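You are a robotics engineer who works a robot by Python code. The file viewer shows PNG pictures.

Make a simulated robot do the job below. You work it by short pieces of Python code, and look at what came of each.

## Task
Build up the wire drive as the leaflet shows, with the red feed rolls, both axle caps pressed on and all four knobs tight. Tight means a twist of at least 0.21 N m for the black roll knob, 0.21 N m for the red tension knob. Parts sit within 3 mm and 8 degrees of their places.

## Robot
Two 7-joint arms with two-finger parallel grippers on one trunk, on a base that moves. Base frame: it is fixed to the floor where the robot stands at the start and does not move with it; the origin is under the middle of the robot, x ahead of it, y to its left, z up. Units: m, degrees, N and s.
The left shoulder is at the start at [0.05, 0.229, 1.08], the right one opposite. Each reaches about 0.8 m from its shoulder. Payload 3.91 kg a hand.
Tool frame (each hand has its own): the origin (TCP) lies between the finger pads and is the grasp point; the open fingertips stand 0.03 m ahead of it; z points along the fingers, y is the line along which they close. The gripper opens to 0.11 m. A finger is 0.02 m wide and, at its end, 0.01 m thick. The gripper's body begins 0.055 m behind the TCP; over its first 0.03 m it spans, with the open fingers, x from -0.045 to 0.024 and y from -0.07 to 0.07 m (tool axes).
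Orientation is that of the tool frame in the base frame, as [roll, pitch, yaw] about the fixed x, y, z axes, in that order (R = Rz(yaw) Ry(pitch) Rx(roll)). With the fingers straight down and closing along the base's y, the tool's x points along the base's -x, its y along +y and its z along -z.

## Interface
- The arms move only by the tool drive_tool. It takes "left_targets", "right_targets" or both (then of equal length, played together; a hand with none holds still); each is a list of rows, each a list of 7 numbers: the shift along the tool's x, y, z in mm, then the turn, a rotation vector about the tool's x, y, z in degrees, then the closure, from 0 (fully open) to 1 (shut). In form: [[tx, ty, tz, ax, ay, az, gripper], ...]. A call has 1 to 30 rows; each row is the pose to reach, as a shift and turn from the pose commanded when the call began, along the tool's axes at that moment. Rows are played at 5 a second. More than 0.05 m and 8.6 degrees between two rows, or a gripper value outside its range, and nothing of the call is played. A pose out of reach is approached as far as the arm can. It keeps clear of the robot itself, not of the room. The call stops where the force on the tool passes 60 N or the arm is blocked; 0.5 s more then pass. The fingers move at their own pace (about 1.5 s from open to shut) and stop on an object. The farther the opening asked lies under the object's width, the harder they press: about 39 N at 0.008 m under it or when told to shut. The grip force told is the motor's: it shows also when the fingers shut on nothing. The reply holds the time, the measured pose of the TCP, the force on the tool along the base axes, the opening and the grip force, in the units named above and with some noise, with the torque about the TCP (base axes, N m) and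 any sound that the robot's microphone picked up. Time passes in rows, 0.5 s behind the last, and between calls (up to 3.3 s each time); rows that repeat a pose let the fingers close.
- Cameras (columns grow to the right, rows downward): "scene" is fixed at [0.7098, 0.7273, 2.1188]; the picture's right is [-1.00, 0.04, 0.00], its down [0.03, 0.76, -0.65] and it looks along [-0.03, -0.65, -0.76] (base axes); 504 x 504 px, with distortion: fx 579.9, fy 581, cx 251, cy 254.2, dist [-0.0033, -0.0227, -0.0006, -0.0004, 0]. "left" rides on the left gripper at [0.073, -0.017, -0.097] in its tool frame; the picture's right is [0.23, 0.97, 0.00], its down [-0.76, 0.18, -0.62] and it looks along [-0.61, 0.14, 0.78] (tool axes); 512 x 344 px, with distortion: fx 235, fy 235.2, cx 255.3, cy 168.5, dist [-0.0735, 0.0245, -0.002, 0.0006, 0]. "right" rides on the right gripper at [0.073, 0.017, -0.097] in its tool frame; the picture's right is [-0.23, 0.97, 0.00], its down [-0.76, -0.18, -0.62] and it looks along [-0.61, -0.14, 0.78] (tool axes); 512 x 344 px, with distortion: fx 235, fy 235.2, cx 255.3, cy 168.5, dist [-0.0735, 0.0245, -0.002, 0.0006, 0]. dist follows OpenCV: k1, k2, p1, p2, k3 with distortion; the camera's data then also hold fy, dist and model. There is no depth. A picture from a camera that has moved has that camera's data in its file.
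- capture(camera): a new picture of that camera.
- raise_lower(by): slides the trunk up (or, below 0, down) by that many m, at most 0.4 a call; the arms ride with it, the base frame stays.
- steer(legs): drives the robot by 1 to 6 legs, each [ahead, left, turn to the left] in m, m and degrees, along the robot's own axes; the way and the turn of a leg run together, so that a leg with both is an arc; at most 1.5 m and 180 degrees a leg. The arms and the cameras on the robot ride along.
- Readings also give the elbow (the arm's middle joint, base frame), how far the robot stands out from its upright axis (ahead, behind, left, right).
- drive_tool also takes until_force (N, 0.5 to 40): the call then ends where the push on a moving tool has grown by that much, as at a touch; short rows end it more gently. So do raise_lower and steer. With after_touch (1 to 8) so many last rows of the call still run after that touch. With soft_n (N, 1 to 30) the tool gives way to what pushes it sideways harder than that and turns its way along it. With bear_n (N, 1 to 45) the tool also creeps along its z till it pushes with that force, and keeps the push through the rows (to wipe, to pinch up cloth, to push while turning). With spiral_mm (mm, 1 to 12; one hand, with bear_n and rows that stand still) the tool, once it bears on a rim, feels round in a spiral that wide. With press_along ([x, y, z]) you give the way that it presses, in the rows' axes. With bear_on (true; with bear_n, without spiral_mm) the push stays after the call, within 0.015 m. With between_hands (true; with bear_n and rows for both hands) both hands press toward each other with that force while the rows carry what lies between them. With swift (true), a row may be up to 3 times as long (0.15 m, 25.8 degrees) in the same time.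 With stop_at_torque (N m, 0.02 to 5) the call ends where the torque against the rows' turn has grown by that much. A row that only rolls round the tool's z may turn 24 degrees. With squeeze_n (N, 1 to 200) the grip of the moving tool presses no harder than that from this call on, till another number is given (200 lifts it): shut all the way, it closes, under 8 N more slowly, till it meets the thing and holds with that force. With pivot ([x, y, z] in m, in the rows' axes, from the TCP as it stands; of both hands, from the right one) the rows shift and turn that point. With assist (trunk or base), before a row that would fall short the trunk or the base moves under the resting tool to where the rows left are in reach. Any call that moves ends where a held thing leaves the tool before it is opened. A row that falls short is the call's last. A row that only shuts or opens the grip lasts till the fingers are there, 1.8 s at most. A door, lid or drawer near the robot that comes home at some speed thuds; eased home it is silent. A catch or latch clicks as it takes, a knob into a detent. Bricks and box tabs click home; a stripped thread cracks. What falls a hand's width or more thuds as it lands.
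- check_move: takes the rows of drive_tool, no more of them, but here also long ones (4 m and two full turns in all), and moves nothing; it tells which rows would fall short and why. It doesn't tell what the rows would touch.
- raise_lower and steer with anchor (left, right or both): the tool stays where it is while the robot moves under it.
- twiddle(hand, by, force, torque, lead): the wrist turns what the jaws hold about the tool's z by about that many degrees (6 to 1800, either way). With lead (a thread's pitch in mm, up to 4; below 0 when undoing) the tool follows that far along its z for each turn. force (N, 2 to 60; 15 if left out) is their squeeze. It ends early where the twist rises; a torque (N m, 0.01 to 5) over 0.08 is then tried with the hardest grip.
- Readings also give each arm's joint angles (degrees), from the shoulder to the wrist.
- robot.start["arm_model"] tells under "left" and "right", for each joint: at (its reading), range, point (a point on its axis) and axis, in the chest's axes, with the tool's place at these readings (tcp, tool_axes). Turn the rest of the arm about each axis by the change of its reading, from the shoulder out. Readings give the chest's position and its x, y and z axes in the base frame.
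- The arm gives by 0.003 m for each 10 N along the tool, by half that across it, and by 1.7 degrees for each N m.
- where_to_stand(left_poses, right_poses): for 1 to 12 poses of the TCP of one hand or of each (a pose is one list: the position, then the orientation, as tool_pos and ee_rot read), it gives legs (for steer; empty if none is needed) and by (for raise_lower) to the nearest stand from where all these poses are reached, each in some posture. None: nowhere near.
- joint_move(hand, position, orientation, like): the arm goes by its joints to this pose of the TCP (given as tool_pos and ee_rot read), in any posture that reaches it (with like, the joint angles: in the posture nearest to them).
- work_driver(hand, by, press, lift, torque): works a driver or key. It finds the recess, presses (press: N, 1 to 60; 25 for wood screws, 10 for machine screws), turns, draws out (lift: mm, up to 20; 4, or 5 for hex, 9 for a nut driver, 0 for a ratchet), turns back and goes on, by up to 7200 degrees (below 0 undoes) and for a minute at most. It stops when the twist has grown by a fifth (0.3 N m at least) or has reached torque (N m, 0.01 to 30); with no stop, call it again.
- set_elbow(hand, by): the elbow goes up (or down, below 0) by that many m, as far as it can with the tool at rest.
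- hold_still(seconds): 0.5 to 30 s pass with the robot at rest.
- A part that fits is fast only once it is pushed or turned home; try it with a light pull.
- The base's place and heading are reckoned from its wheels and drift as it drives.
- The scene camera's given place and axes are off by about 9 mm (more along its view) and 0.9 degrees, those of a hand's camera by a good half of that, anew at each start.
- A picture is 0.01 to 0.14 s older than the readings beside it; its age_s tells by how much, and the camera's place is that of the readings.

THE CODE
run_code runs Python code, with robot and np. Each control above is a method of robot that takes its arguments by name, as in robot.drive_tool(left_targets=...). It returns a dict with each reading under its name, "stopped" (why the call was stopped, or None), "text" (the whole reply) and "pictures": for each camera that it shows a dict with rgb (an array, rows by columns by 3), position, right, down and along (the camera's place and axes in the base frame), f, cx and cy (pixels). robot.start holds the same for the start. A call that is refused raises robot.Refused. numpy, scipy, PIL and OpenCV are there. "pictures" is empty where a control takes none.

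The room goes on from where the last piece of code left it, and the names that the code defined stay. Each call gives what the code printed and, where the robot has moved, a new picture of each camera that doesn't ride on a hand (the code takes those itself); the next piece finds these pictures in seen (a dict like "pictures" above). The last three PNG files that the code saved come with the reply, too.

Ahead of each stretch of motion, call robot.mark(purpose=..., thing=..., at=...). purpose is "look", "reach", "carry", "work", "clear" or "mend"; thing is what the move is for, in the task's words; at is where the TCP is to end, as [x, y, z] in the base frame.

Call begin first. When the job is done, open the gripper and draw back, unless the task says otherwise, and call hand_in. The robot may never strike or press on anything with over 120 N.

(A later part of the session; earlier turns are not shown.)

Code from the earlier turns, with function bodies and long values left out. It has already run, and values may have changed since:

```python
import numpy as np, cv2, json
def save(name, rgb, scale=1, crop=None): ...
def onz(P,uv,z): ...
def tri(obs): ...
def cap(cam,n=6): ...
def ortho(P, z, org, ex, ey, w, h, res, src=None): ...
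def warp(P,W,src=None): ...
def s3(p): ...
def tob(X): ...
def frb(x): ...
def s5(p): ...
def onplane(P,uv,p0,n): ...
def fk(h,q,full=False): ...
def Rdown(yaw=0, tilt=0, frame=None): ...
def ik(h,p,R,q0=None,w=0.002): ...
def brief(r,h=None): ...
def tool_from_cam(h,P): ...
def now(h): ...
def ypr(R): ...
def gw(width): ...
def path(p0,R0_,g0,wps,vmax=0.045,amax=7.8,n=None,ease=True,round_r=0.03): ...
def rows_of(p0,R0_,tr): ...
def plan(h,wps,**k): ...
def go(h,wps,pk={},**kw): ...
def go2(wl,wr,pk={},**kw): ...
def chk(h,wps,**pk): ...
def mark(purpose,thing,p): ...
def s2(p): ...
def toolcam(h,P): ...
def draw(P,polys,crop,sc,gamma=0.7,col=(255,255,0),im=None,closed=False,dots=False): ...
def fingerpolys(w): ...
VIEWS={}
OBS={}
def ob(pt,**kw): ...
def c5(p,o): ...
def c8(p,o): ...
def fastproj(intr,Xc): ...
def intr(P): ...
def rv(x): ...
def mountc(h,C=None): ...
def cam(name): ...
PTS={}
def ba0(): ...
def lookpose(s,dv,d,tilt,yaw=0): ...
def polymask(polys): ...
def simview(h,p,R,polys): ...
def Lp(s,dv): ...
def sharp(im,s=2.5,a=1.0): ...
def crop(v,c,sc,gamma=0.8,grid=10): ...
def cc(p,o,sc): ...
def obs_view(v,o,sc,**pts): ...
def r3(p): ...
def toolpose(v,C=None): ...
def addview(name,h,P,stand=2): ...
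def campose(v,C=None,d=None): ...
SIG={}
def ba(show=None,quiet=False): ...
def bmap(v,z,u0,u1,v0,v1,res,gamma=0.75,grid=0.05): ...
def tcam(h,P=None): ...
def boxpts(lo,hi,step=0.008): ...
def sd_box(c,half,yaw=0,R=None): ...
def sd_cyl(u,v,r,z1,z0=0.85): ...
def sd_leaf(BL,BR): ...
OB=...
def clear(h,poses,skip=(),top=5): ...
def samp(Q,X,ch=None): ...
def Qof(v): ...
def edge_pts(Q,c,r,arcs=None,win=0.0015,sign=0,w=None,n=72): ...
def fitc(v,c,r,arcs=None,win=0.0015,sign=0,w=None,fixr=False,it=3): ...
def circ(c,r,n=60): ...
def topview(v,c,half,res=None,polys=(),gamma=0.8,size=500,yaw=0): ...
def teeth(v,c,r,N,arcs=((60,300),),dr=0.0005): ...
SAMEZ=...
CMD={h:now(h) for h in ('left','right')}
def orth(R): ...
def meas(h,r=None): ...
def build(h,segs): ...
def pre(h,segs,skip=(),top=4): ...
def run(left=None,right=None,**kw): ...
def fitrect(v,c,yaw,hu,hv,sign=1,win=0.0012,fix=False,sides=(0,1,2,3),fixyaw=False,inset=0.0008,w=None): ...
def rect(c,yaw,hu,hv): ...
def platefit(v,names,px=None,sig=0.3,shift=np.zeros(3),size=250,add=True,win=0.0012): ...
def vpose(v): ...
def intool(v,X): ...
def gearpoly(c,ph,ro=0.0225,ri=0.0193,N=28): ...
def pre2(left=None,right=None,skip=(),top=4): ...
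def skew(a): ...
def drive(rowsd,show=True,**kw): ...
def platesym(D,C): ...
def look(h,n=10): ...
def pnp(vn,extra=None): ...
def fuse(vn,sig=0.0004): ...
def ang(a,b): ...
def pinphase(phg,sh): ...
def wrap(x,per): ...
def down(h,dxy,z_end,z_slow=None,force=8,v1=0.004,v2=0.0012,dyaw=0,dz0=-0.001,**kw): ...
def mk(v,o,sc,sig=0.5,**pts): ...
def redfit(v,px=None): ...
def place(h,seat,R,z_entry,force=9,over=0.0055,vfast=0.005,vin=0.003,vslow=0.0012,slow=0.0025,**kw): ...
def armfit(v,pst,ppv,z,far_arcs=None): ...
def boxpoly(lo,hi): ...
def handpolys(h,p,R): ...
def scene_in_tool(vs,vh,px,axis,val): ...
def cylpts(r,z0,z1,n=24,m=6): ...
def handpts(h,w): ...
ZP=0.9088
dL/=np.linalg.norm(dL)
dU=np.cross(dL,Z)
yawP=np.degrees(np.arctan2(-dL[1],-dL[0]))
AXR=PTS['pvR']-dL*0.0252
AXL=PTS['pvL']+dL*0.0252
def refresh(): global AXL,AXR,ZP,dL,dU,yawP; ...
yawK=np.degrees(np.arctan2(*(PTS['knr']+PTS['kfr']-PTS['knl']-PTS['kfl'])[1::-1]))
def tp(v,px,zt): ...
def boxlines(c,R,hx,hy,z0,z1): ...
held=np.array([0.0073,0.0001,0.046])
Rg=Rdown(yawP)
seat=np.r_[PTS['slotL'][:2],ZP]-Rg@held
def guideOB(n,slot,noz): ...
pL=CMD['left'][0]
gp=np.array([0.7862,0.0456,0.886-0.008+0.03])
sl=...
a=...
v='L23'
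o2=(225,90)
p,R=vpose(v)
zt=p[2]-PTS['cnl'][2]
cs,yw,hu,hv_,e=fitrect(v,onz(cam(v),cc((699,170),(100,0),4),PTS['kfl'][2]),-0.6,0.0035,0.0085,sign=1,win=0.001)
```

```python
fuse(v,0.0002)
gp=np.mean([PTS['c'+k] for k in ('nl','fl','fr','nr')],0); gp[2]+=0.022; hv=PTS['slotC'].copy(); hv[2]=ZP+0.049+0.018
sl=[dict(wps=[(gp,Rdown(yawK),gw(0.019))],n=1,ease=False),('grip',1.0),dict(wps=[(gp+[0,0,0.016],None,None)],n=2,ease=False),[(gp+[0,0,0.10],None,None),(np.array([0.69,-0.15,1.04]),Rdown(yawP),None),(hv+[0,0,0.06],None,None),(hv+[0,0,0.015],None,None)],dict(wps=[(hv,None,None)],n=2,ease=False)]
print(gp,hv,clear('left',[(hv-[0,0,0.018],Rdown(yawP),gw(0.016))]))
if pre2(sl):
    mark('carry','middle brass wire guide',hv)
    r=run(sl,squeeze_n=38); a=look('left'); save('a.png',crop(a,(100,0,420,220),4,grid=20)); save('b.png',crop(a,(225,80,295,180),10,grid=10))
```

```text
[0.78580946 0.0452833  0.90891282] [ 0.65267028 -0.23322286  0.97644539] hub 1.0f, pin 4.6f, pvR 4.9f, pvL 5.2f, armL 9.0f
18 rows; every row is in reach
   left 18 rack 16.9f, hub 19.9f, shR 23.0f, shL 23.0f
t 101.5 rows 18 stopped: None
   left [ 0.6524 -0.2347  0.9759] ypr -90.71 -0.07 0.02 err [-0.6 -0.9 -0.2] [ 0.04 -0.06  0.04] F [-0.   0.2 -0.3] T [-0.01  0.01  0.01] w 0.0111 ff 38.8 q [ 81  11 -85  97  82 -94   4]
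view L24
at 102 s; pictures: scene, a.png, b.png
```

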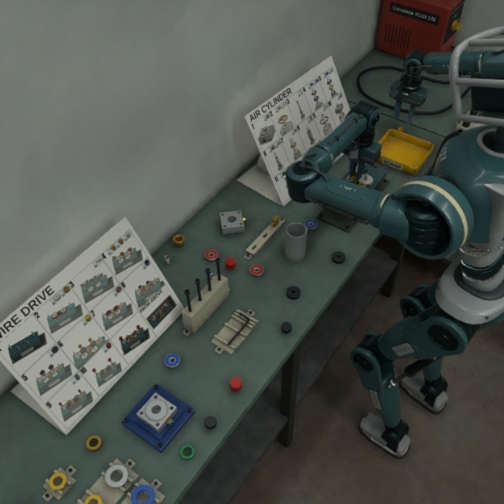

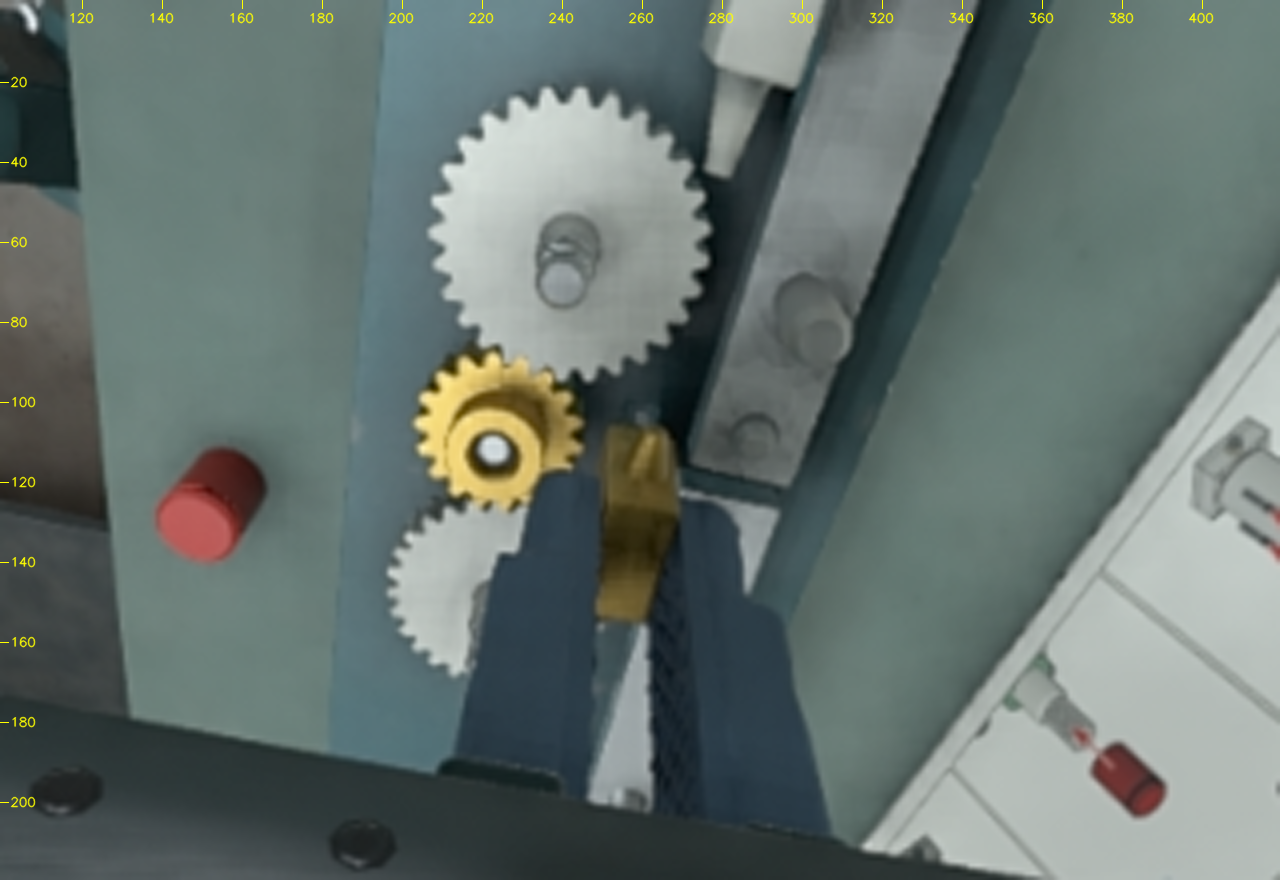

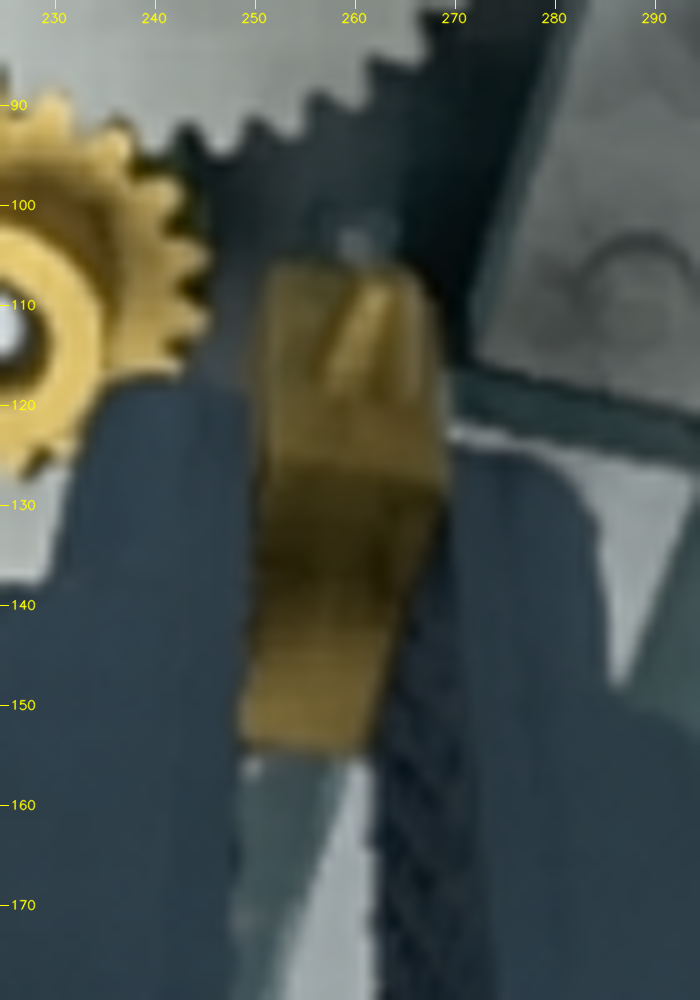

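```python
v='L24'; o=(100,0); o2=(225,80)
mk(v,o,4,pvL=(759,442),pin=(493,450),shL=(561,286)); SIG[('pvL',v)]=0.8
im=platefit(v,['pin','shL'],{n:OBS[n][v] for n in ('pin','shL')},win=0.0006,sig=0.3); redfit(v,cc((196,528),o,4)); pnp(v); p,R=vpose(v)
for nm,q,z_ in (('bot n',(270,258),0.049),('bot f',(420,275),0.049),('top n',(262,458),0.022),('top f',(450,492),0.022),('far n',(240,745),0.022),('far f',(370,760),0.022)): print(nm,(tp(v,cc(q,o2,10),z_)*1000).round(1))
print('axle L',onz(cam(v),cc((826,341),o,4),AXL[2])-AXL)
save('a.png',np.hstack([draw(cam(v),boxlines(p+R@[0.0,0,0],R,0.0108,0.0057,0.022,0.049)+[rect(PTS['slotC'],yawP+90,0.00333,0.00835)],(225,80,295,180),10,gamma=0.55),np.vstack([im[:,:250],im[:,250:],im[:,:250]*0,im[:,:250]*0])]))
```

```text
L24 pin [ 0.6278 -0.2328  0.9258] d [0.9 0.1] r 2.58 e 0.02
  L24 shL [ 0.6342 -0.1968  0.9429] d [0.9 0.3] r 2.92 e 0.05
  redcyl [0.7 0.  0. ] 0.01037 0.05
pnp L24 [-1.  -0.4 -0.4] [ 0.01 -0.02 -0.03] res 1.3 pose [ 0.6514 -0.2341  0.9759] cmd [ 0.6526 -0.2333  0.9763]
bot n [11.  -5.9 49. ]
bot f [12.3  4.7 49. ]
top n [ 9.6 -5.6 22. ]
top f [10.1  6.2 22. ]
far n [-11.5  -2.1  22. ]
far f [-10.6   6.6  22. ]
axle L [0.0009248  0.00038901 0.        ]
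at 102 s; pictures: a.png
```

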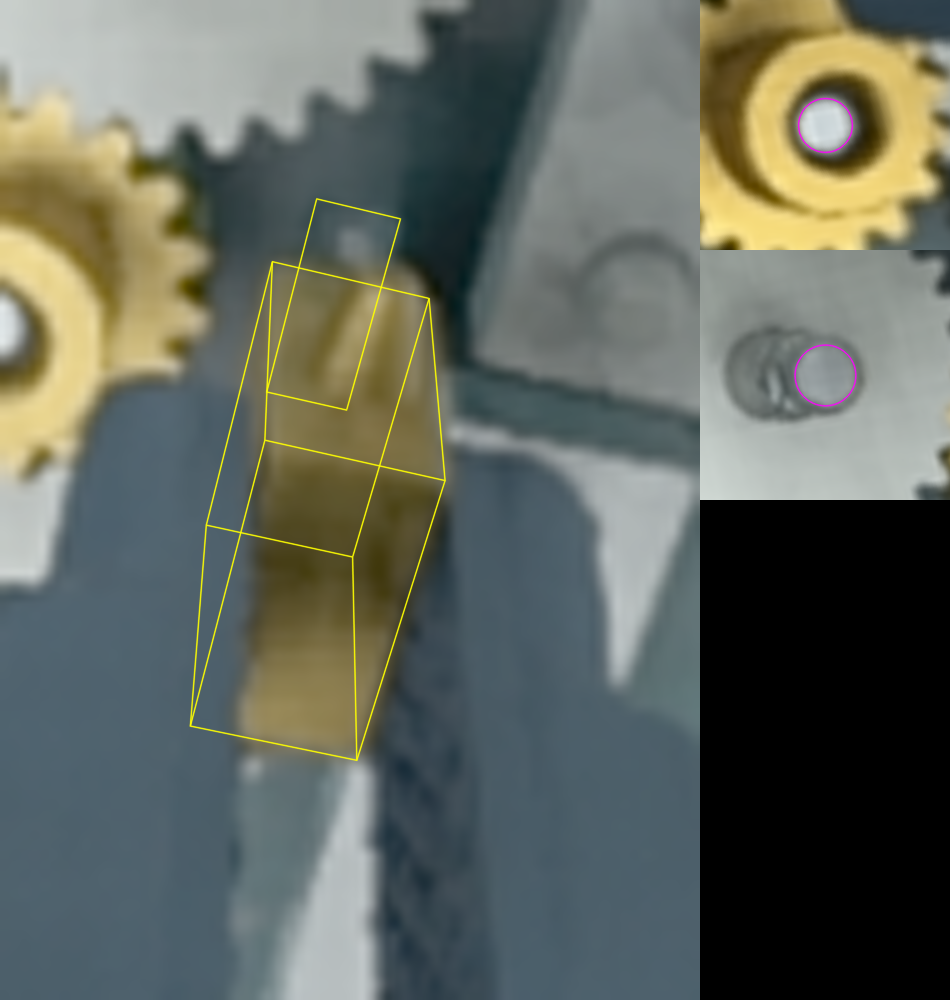

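```python
held=np.array([0.0003,-0.0001,0.0485]); fuse(v,0.0002)
Rg=Rdown(yawP); seat=np.r_[PTS['slotC'][:2],ZP]-Rg@held; print(seat,CMD['left'][0])
mark('carry','middle brass wire guide',seat)
r=place('left',seat,Rg,0.973,force=9,vin=0.002,over=0.0055)
a=look('left'); save('a.png',crop(a,(100,0,420,220),4,grid=20)); save('b.png',crop(a,(225,80,295,180),10,grid=10))
```

```text
[ 0.65276665 -0.23352405  0.95794539] [ 0.65157801 -0.23401581  0.9761301 ]
t 105.1 rows 15 stopped: stopped in row 15 (left hand): the force on the tool changed by as much as was asked; the commanded pose now lies on the row's line, as far along as the tool got
   left [ 0.6533 -0.2349  0.9589] ypr -90.73 0.01 0.07 err [-0.2 -0.7 -0. ] [-0.01 -0.08  0.03] F [0.  0.6 1. ] T [ 0.02  0.01 -0.01] w 0.0111 ff 38.6 q [ 79  11 -86  96  80 -92   4]
view L25
at 105 s; pictures: scene, a.png, b.png
```

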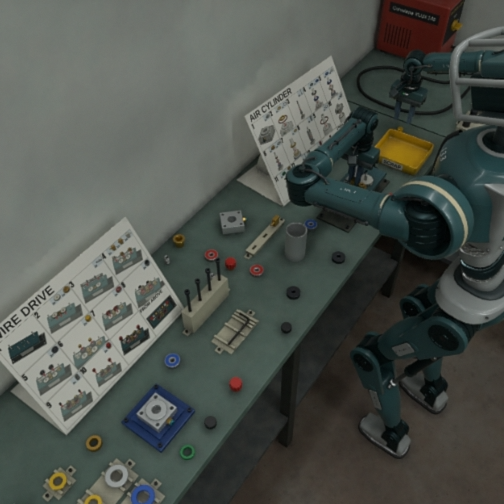

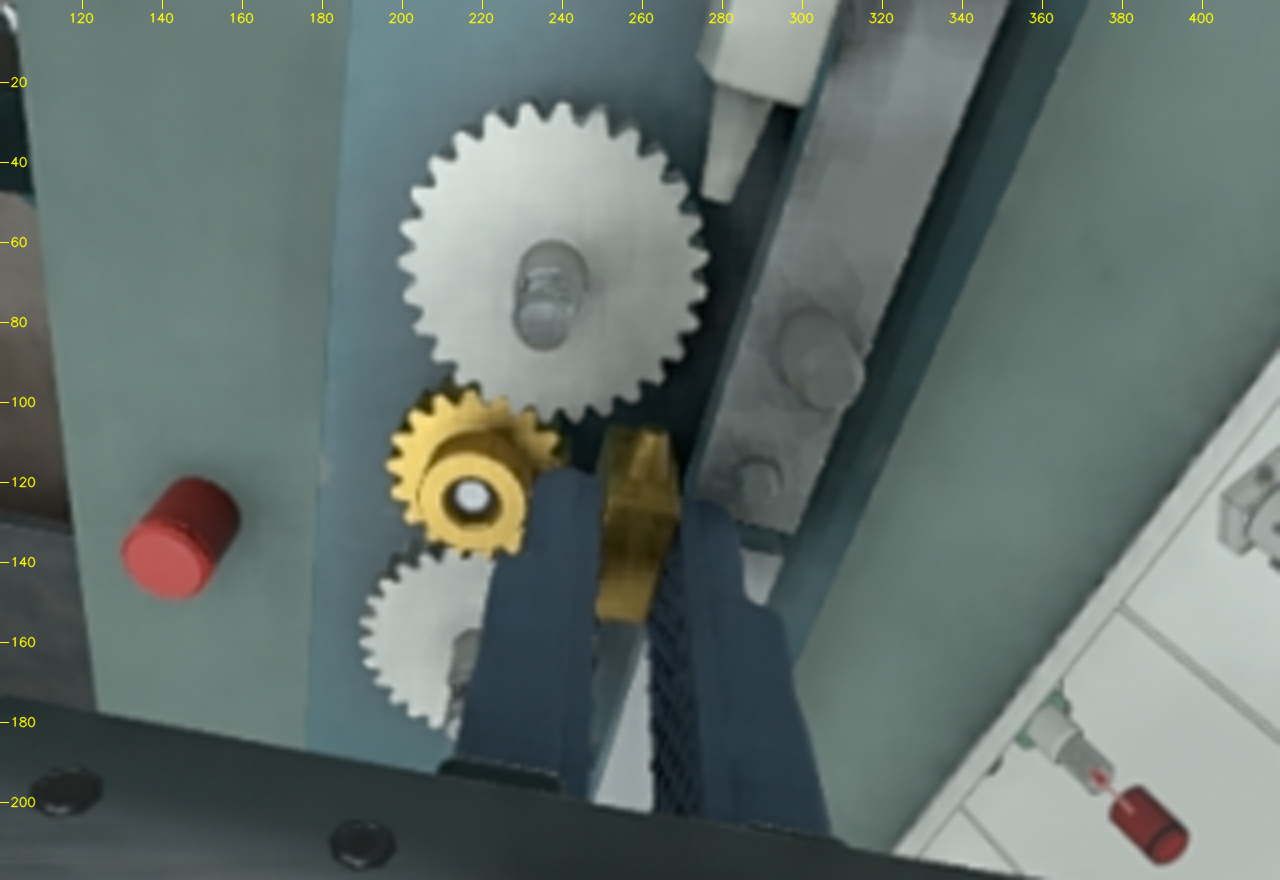

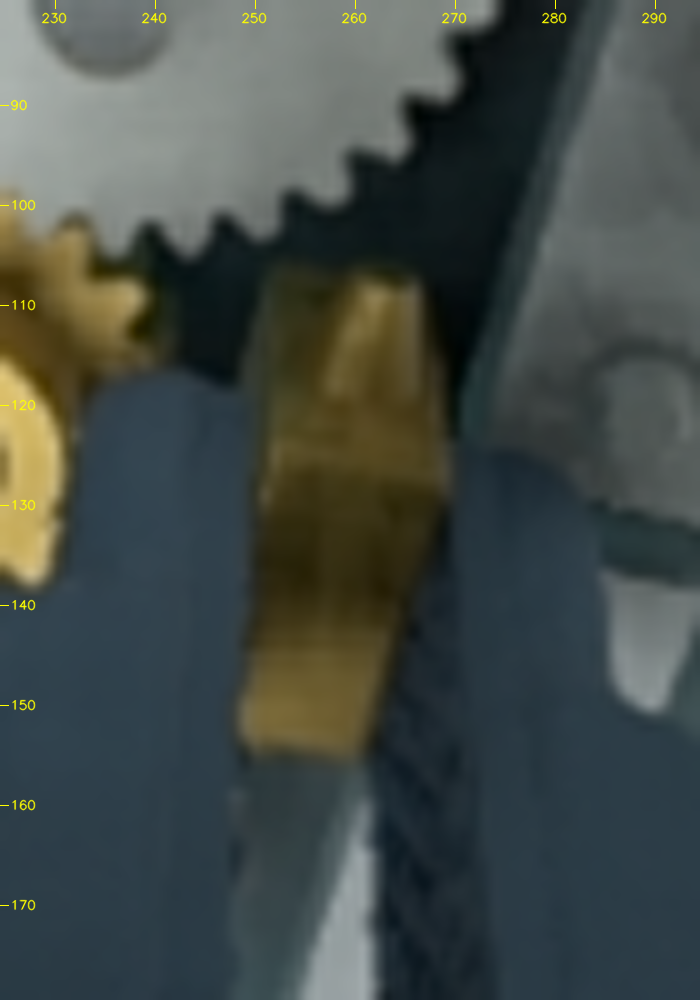

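```python
guideOB('gC','slotC',[(-1,0.009),(1,0.009)])
co=np.mean([PTS['o'+k] for k in ('nl','fl','fr','nr')],0); print(co)
pL=CMD['left'][0]; gp=co+dL*0.007+[0,0,0.018]
sl=[('grip',gw(0.016)),[(pL+[0,0,0.075],None,None),(gp+[0,-0.015,0.11],Rdown(yawK),gw(0.024)),(gp+[0,0,0.024],None,None)],dict(wps=[(gp,None,None)],n=2,ease=False)]
if pre2(sl,skip=('gC','gCn-1','gCn1','plate')):
    mark('reach','brass outlet wire guide',gp)
    r=run(sl); a=look('left'); save('a.png',crop(a,(100,0,512,220),3,grid=20)); save('b.png',crop(a,(225,90,295,190),10,grid=10))
```

```text
[ 0.7853916  -0.00941856  0.88684083]
14 rows; every row is in reach
   left 14 hub 1.3f, pin 4.9f, pvR 5.3f, pvL 5.5f
t 108.6 rows 14 stopped: None
   left [ 0.7861 -0.0022  0.9033] ypr -90.81 0.12 -0.05 err [-0.   0.3 -1.7] [-0.06  0.07 -0.25] F [-0.   0.9 -0.2] T [-0.01 -0.01 -0.01] w 0.0243 ff 0.0 q [ 73  44 -84  92  78 -85 -33]
view L26
at 109 s; pictures: scene, a.png, b.png
```

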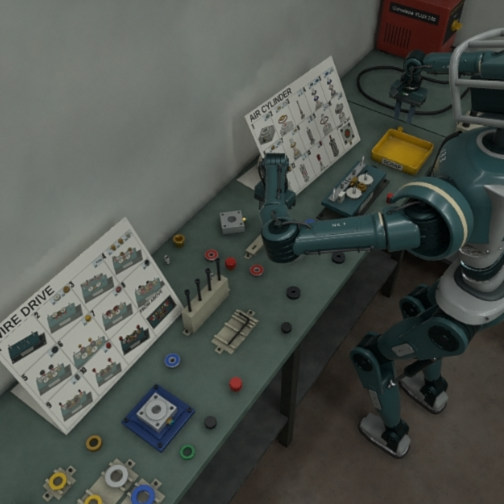

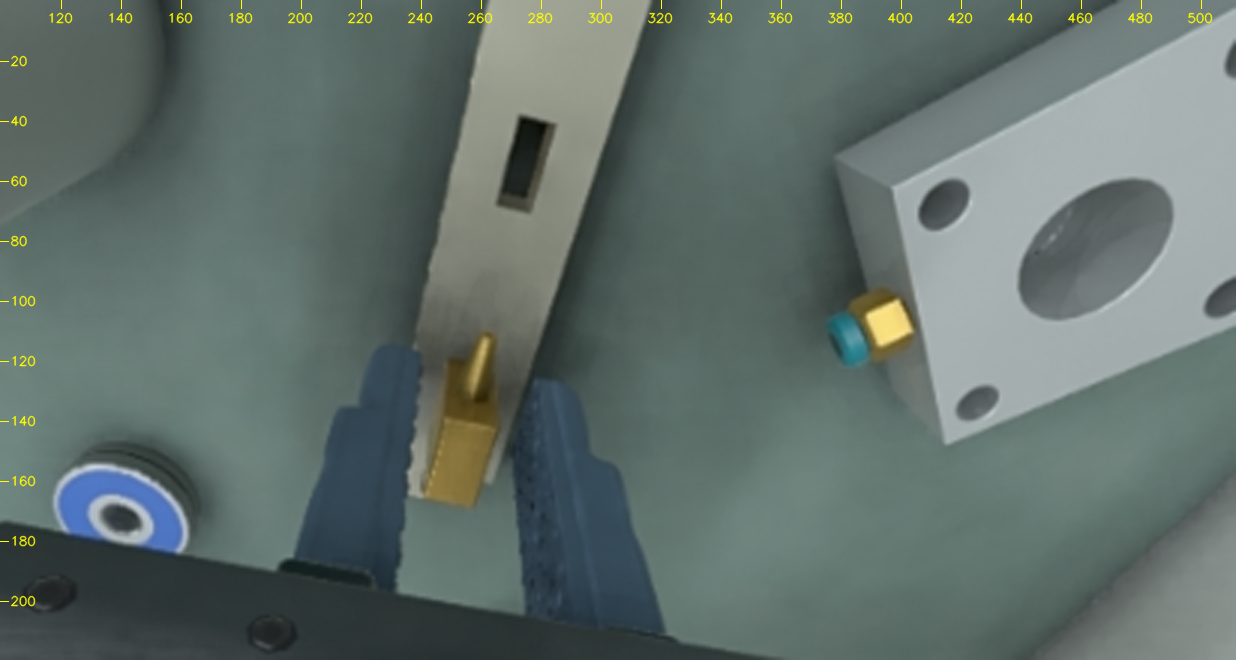

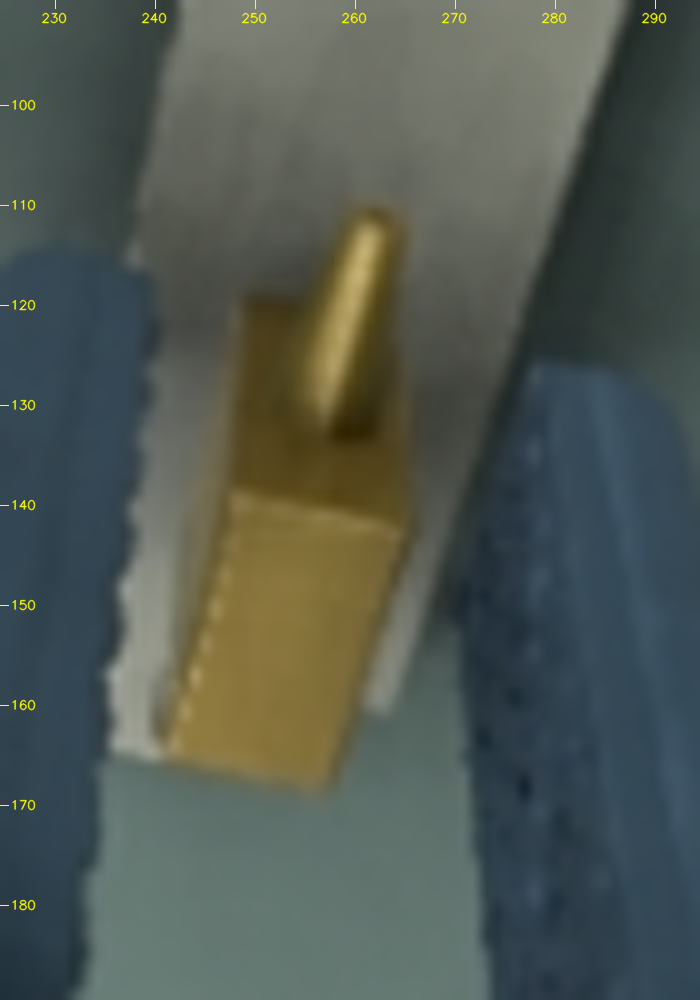

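```python
v='L26'; o2=(225,90)
mk(v,o2,10,onl=(228,490),ofl=(410,528),ofr=(328,797),onr=(164,757)); mk(v,(100,0),3,cy2=(944,205),cy3=(977,403),blueA=(120,519),sig=0.4)
pnp(v); p,R=vpose(v); zt=p[2]-PTS['cnl'][2]; print('top at tool z',zt)
tps=[]
for nm,q,z_ in (('bot n',(243,295),zt+0.027),('top n',(228,490),zt),('top f',(410,528),zt),('far n',(164,757),zt),('far f',(328,797),zt)):
    t_=tp(v,cc(q,o2,10),z_); print(nm,(t_*1000).round(1)); tps.append(t_)
co=p+R@np.mean(tps[1:],0); print(co)
fuse(v,0.0002)
gp=co+dL*0.0075+[0,0,0.018]; hv=PTS['slotR']+dL*0.0075; hv[2]=ZP+0.045+0.018
sl=[dict(wps=[(gp,Rdown(yawK),gw(0.019))],n=1,ease=False),('grip',1.0),dict(wps=[(gp+[0,0,0.016],None,None)],n=2,ease=False),[(gp+[0,0,0.11],None,None),(np.array([0.69,-0.18,1.04]),Rdown(yawP),None),(hv+[0,0,0.06],None,None),(hv+[0,0,0.015],None,None)],dict(wps=[(hv,None,None)],n=2,ease=False)]
print(gp,hv,clear('left',[(hv-[0,0,0.018],Rdown(yawP),gw(0.016))]))
if pre2(sl) and np.linalg.norm(gp-p)<0.004:
    mark('carry','brass outlet wire guide',hv)
    r=run(sl,squeeze_n=38); a=look('left'); save('a.png',crop(a,(100,0,420,220),4,grid=20)); save('b.png',crop(a,(225,90,295,190),10,grid=10,gamma=0.6))
```

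```text
pnp L26 [ 0.3 -0.1 -0.5] [-0.08 -0.08  0.06] res 2.7 pose [ 0.7857 -0.0023  0.903 ] cmd [ 0.7855 -0.0024  0.904 ]
top at tool z 0.016178819867382344
bot n [ 3.1 -5.9 43.2]
top n [ 3.4 -6.1 16.2]
top f [ 3.4  5.3 16.2]
far n [-17.5  -5.8  16.2]
far f [-18.1   5.6  16.2]
[ 0.78544368 -0.00953993  0.88687183]
[ 0.78553434 -0.00204048  0.90487183] [ 0.65183726 -0.30361384  0.97244539] stR 3.5f, armR 5.0f, gearB 5.3f, plate 16.1f, axR 19.3f
19 rows; every row is in reach
   left 19 stR 8.7f, rack 12.9f, shR 21.4f, axR 21.4f
t 113.3 rows 19 stopped: None
   left [ 0.6534 -0.3052  0.9743] ypr -90.74 -0.02 -0.06 err [ 1.2 -0.9  1.6] [ 0.06  0.08 -0.08] F [ 0.5 -0.3 -0.6] T [-0.   -0.01  0.02] w 0.0109 ff 39.2 q [ 82  -2 -86  81  81 -93   2]
view L27
at 113 s; pictures: scene, a.png, b.png
```

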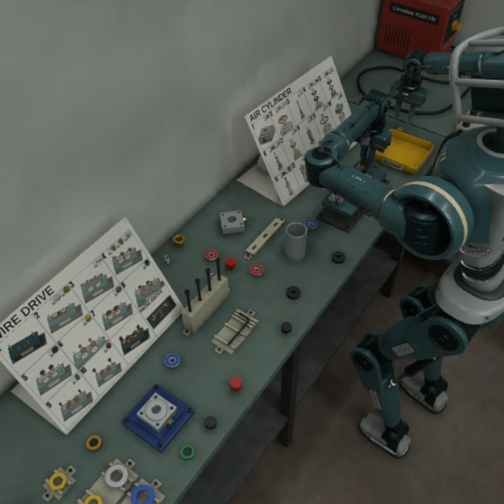

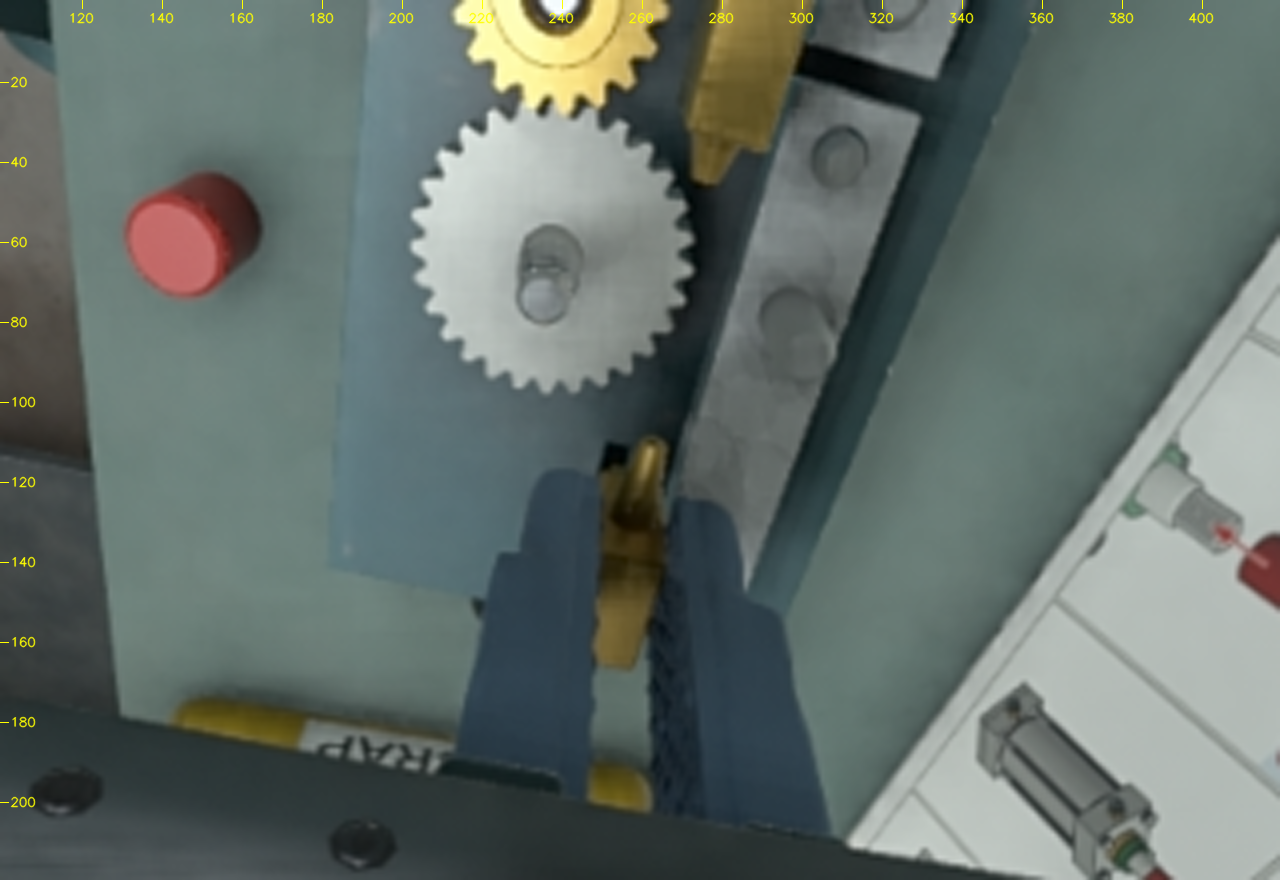

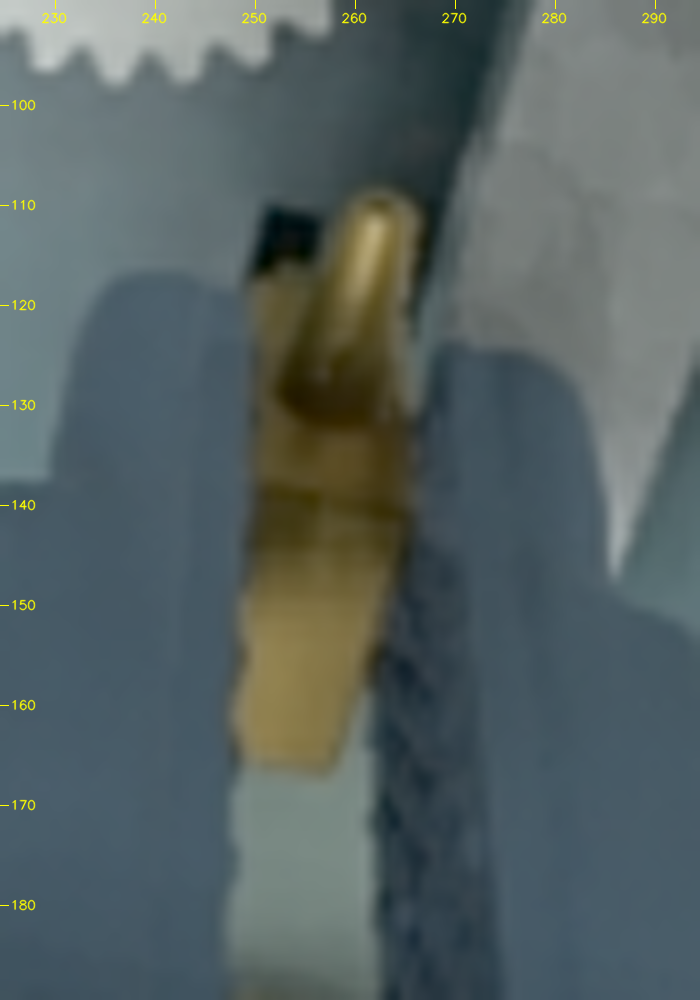

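```python
v='L27'; o=(100,0); o2=(225,90)
mk(v,o,4,pvR=(845,163),shR=(541,302),pcFR=(329,566)); SIG[('pvR',v)]=0.8; SIG[('pcFR',v)]=1
im=platefit(v,['shR'],{n:OBS[n][v] for n in ('shR',)},win=0.0006,sig=0.3); redfit(v,cc((172,246),o,4))
c,r_,e=fitc(v,np.r_[PTS['pvR'][:2],ZP+0.01],0.0043,sign=1,win=0.001); print('pivot hole',(c-PTS['pvR'])*1000,r_,e)
pnp(v); p,R=vpose(v)
for nm,q,z_ in (('bot n',(252,278),0.045),('top n',(255,483),0.018),('top f',(410,512),0.018),('far n',(240,765),0.018),('far f',(335,775),0.018)): print(nm,(tp(v,cc(q,o2,10),z_)*1000).round(1))
X=onz(cam(v),cc((266,204),o2,10),ZP)-PTS['slotR']; print('slot corner',round(X@dU*1000,2),round(X@dL*1000,2))
save('a.png',draw(cam(v),boxlines(p+R@[-0.0075,0,0],R,0.0108,0.0057,0.018,0.045)+[rect(PTS['slotR'],yawP+90,0.00333,0.00835)],(225,90,295,190),10,gamma=0.55))
```

```text
L27 shR [ 0.6321 -0.2692  0.9427] d [-0.3 -0.4] r 2.93 e 0.03
  redcyl [-0.4 -0.3  0. ] 0.0104 0.04
pivot hole [-0.29242801 -0.04567953 -4.05691204] 0.004560479696108865 0.04518638796167811
pnp L27 [ 0.3  0.2 -0.3] [-0.03  0.01 -0.04] res 0.6 pose [ 0.6528 -0.3039  0.9731] cmd [ 0.652  -0.3037  0.973 ]
bot n [ 3.7 -5.4 45. ]
top n [ 3.2 -4.4 18. ]
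top f [ 3.5  5.4 18. ]
far n [-18.3  -0.5  18. ]
far f [-17.6   5.9  18. ]
slot corner -3.23 8.37
at 113 s; pictures: a.png
```

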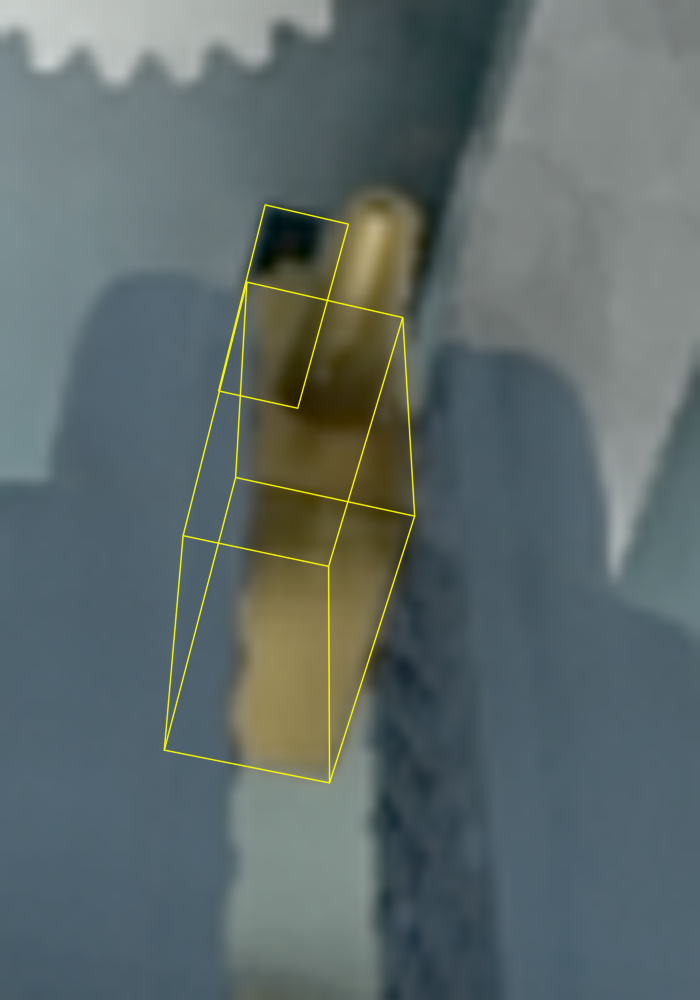

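```python
held=np.array([-0.0073,0.0,0.045]); fuse(v,0.0002)
Rg=Rdown(yawP); seat=np.r_[PTS['slotR'][:2],ZP]-Rg@held; print(seat,CMD['left'][0])
mark('carry','brass outlet wire guide',seat)
r=place('left',seat,Rg,0.970,force=9,vin=0.002,over=0.0055)
a=look('left'); save('a.png',crop(a,(100,0,420,220),4,grid=20))
```

```text
[ 0.65183484 -0.30381383  0.95444539] [ 0.6526921  -0.30387102  0.97303262]
t 116.7 rows 15 stopped: stopped in row 14 (left hand): the force on the tool changed by as much as was asked; the commanded pose now lies on the row's line, as far along as the tool got
   left [ 0.6516 -0.3044  0.9565] ypr -90.86 0.15 0.12 err [-0.4  0.7  0. ] [-0.18 -0.11 -0.09] F [ 0.6 -0.6  0.5] T [-0.03 -0.03  0.  ] w 0.0109 ff 39.2 q [ 80  -2 -87  81  79 -92   2]
view L28
at 117 s; pictures: scene, a.png
```

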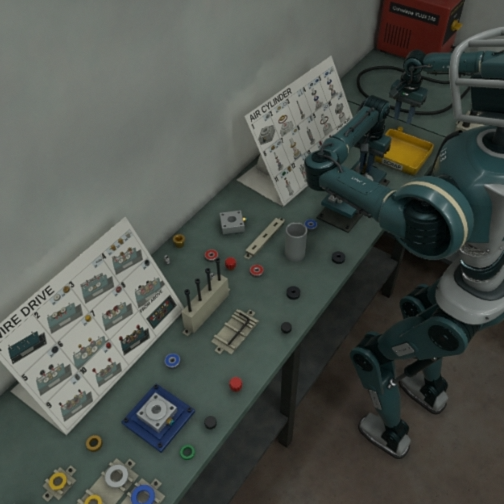

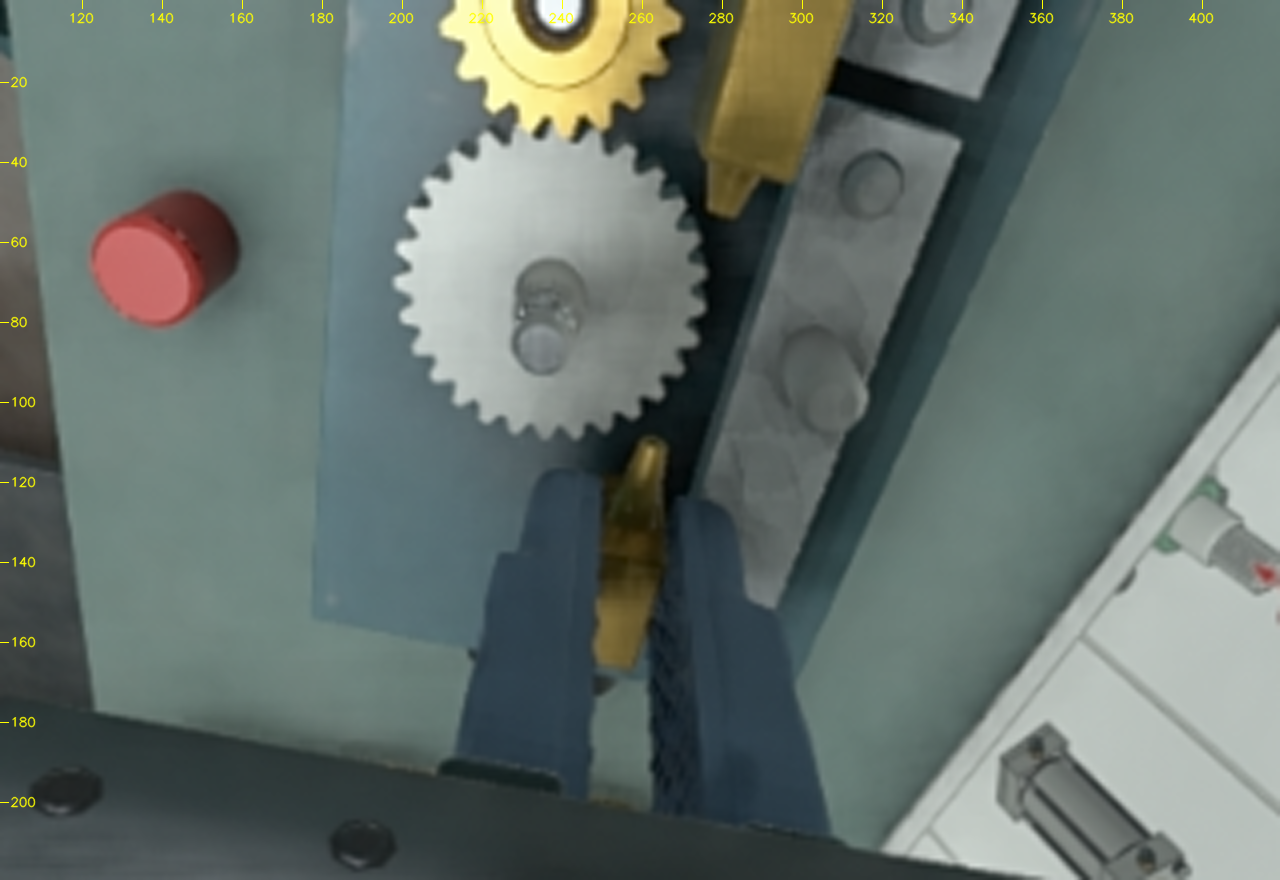

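```python
v='L28'; o=(100,0)
mk(v,o,4,pvR=(877,190),shR=(541,350),pcFR=(313,618)); SIG[('pvR',v)]=0.8; SIG[('pcFR',v)]=1
im=platefit(v,['shR'],{n:OBS[n][v] for n in ('shR',)},win=0.0006,sig=0.3); redfit(v,cc((141,273),o,4)); pnp(v); p,R=vpose(v)
print('guide top',p[2]-0.018,'axle R',onz(cam(v),cc((834,405),o,4),AXR[2])-AXR)
print('centre guide top corners',[ (onz(cam(v),cc(q,o,4),ZP+0.0275)-PTS['slotC']).round(4) for q in ((710,152),(797,178))])
guideOB('gO','slotR',[(1,0.016)])
print(PTS['prollA'],PTS['prollB'])
pL=CMD['left'][0]; gp=np.r_[PTS['prollB'][:2],0.8805]
sl=[('grip',gw(0.017)),[(pL+[0,0,0.075],None,None),(gp+[0.005,-0.02,0.14],Rdown(-90),gw(0.056)),(gp+[0,0,0.024],None,None)],dict(wps=[(gp,None,None)],n=2,ease=False)]
ok=pre2(sl,skip=('gO','gOn1','plate'))
```

```text
L28 shR [ 0.6326 -0.2693  0.9427] d [ 0.1 -0.5] r 2.94 e 0.04
  redcyl [-0.5 -0.4  0. ] 0.01042 0.04
pnp L28 [-0.2  0.  -1.2] [-0.06 -0.04 -0.05] res 1.0 pose [ 0.6514 -0.3034  0.9551] cmd [ 0.6518 -0.3038  0.9563]
guide top 0.9371014865448343 axle R [0.00010552 0.00101122 0.        ]
centre guide top corners [array([-0.0048, -0.0099,  0.0276]), array([ 0.0063, -0.0102,  0.0276])]
[0.60915334 0.17282921 0.85967636] [ 0.57085504 -0.00265752  0.85973706]
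16 rows; every row is in reach
   left 16 stR 3.4f, armR 6.8f, gearB 7.0f, prollB 8.7f
at 117 s; pictures: scene
```

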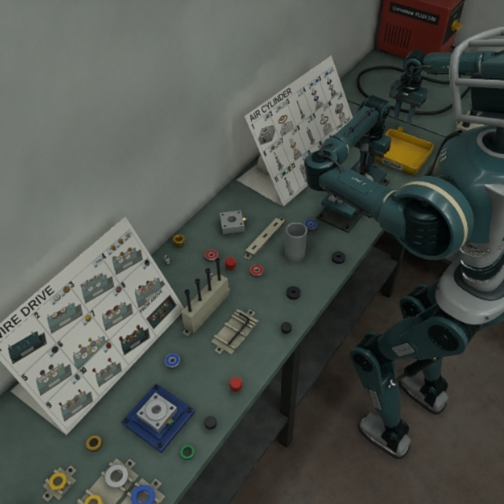

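```python
mark('reach','black pressure roll',gp)
r=run(sl); a=look('left'); save('a.png',crop(a,(100,0,512,220),3,grid=20))
v=a; p,R=vpose(v)
c,r_,e=fitc(v,PTS['prollB'],0.0053,sign=1,win=0.003); c2,r2,e2=fitc(v,c,0.019,arcs=[(-60,60),(140,220)],sign=0,win=0.002); print(c,r_,e,c2,r2,e2,intool(v,c)*1000)
save('b.png',topview(v,c,0.035,polys=[circ(c,r_),circ(c2,r2)],size=700,gamma=0.6))
```

```text
t 120.5 rows 16 stopped: None
   left [ 0.569  -0.0031  0.8798] ypr -90.17 0.15 -0.00 err [-1.6  0.5 -0.8] [-0.17 -0.05 -0.14] F [-0.2  0.9  2.7] T [0.03 0.08 0.  ] w 0.056 ff 0.0 q [ 62  57 -90 137  62 -85   1]
view L29
[ 0.57045877 -0.00373089  0.85973706] 0.0059043787740371495 0.07934156688343916 [ 0.57025151 -0.0035086   0.85973706] 0.018900987871864505 0.11719867429288607 [-1.50736152  1.14643573 20.01182486]
at 120 s; pictures: scene, a.png, b.png
```

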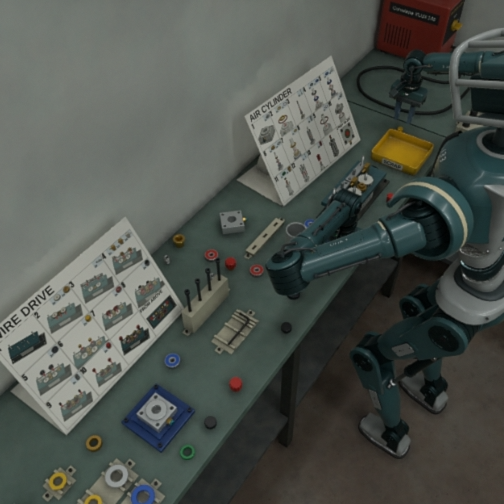

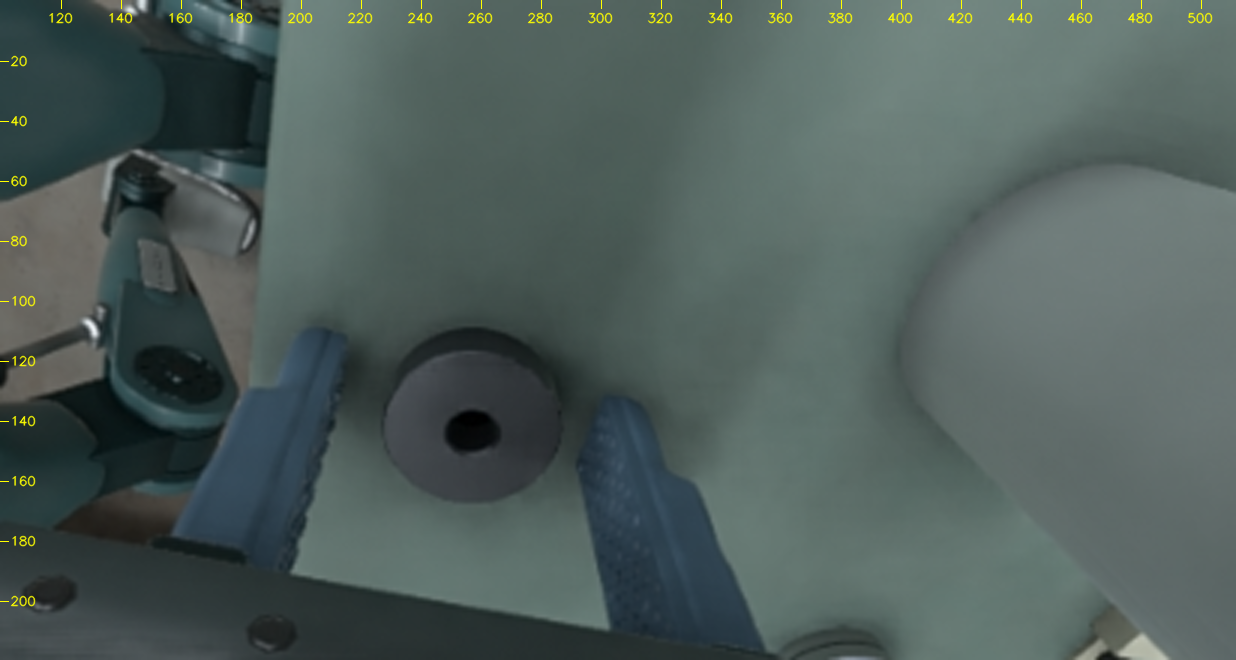

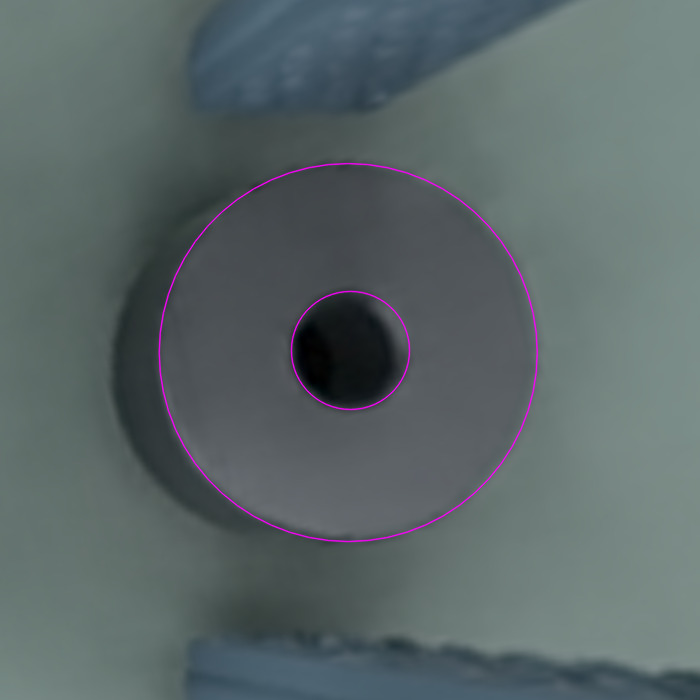

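```python
d=c2-p; pc=CMD['left'][0]; gp=pc+[d[0],d[1]+0.0005,0.003]; hv=np.r_[AXR[:2],0.982]
sl=[dict(wps=[(gp,Rdown(-90),gw(0.046))],n=1,ease=False),('grip',1.0),[(gp+[0,0,0.12],None,None),(np.array([0.62,-0.16,1.035]),Rdown(yawP),None),(hv+[0,0,0.045],None,None),(hv+[0,0,0.012],None,None)],dict(wps=[(hv,None,None)],n=2,ease=False)]
print(clear('left',[(np.r_[AXR[:2],0.9524],Rdown(yawP),gw(0.043))]))
if pre2(sl,skip=('prollB',)):
    mark('carry','black pressure roll',hv)
    r=run(sl,squeeze_n=30); a=look('left'); save('a.png',crop(a,(100,0,420,220),4,grid=20))
```

```text
gearB 3.0f, shR 3.5f, gOn1 4.7f, gCn-1 6.2f, armR 11.9f
16 rows; every row is in reach
   left 16 axR 12.1f, gC 22.1f, gOn1 25.1f, gCn-1 25.4f
t 124.6 rows 16 stopped: None
   left [ 0.6729 -0.2685  0.9811] ypr -90.72 0.30 -0.04 err [-0.2  1.3 -1.4] [-0.3  -0.03  0.04] F [-0.6  0.2 -2.3] T [-0.01  0.01  0.02] w 0.0366 ff 26.4 q [ 82   5 -84  86  82 -94   0]
view L30
at 125 s; pictures: scene, a.png
```

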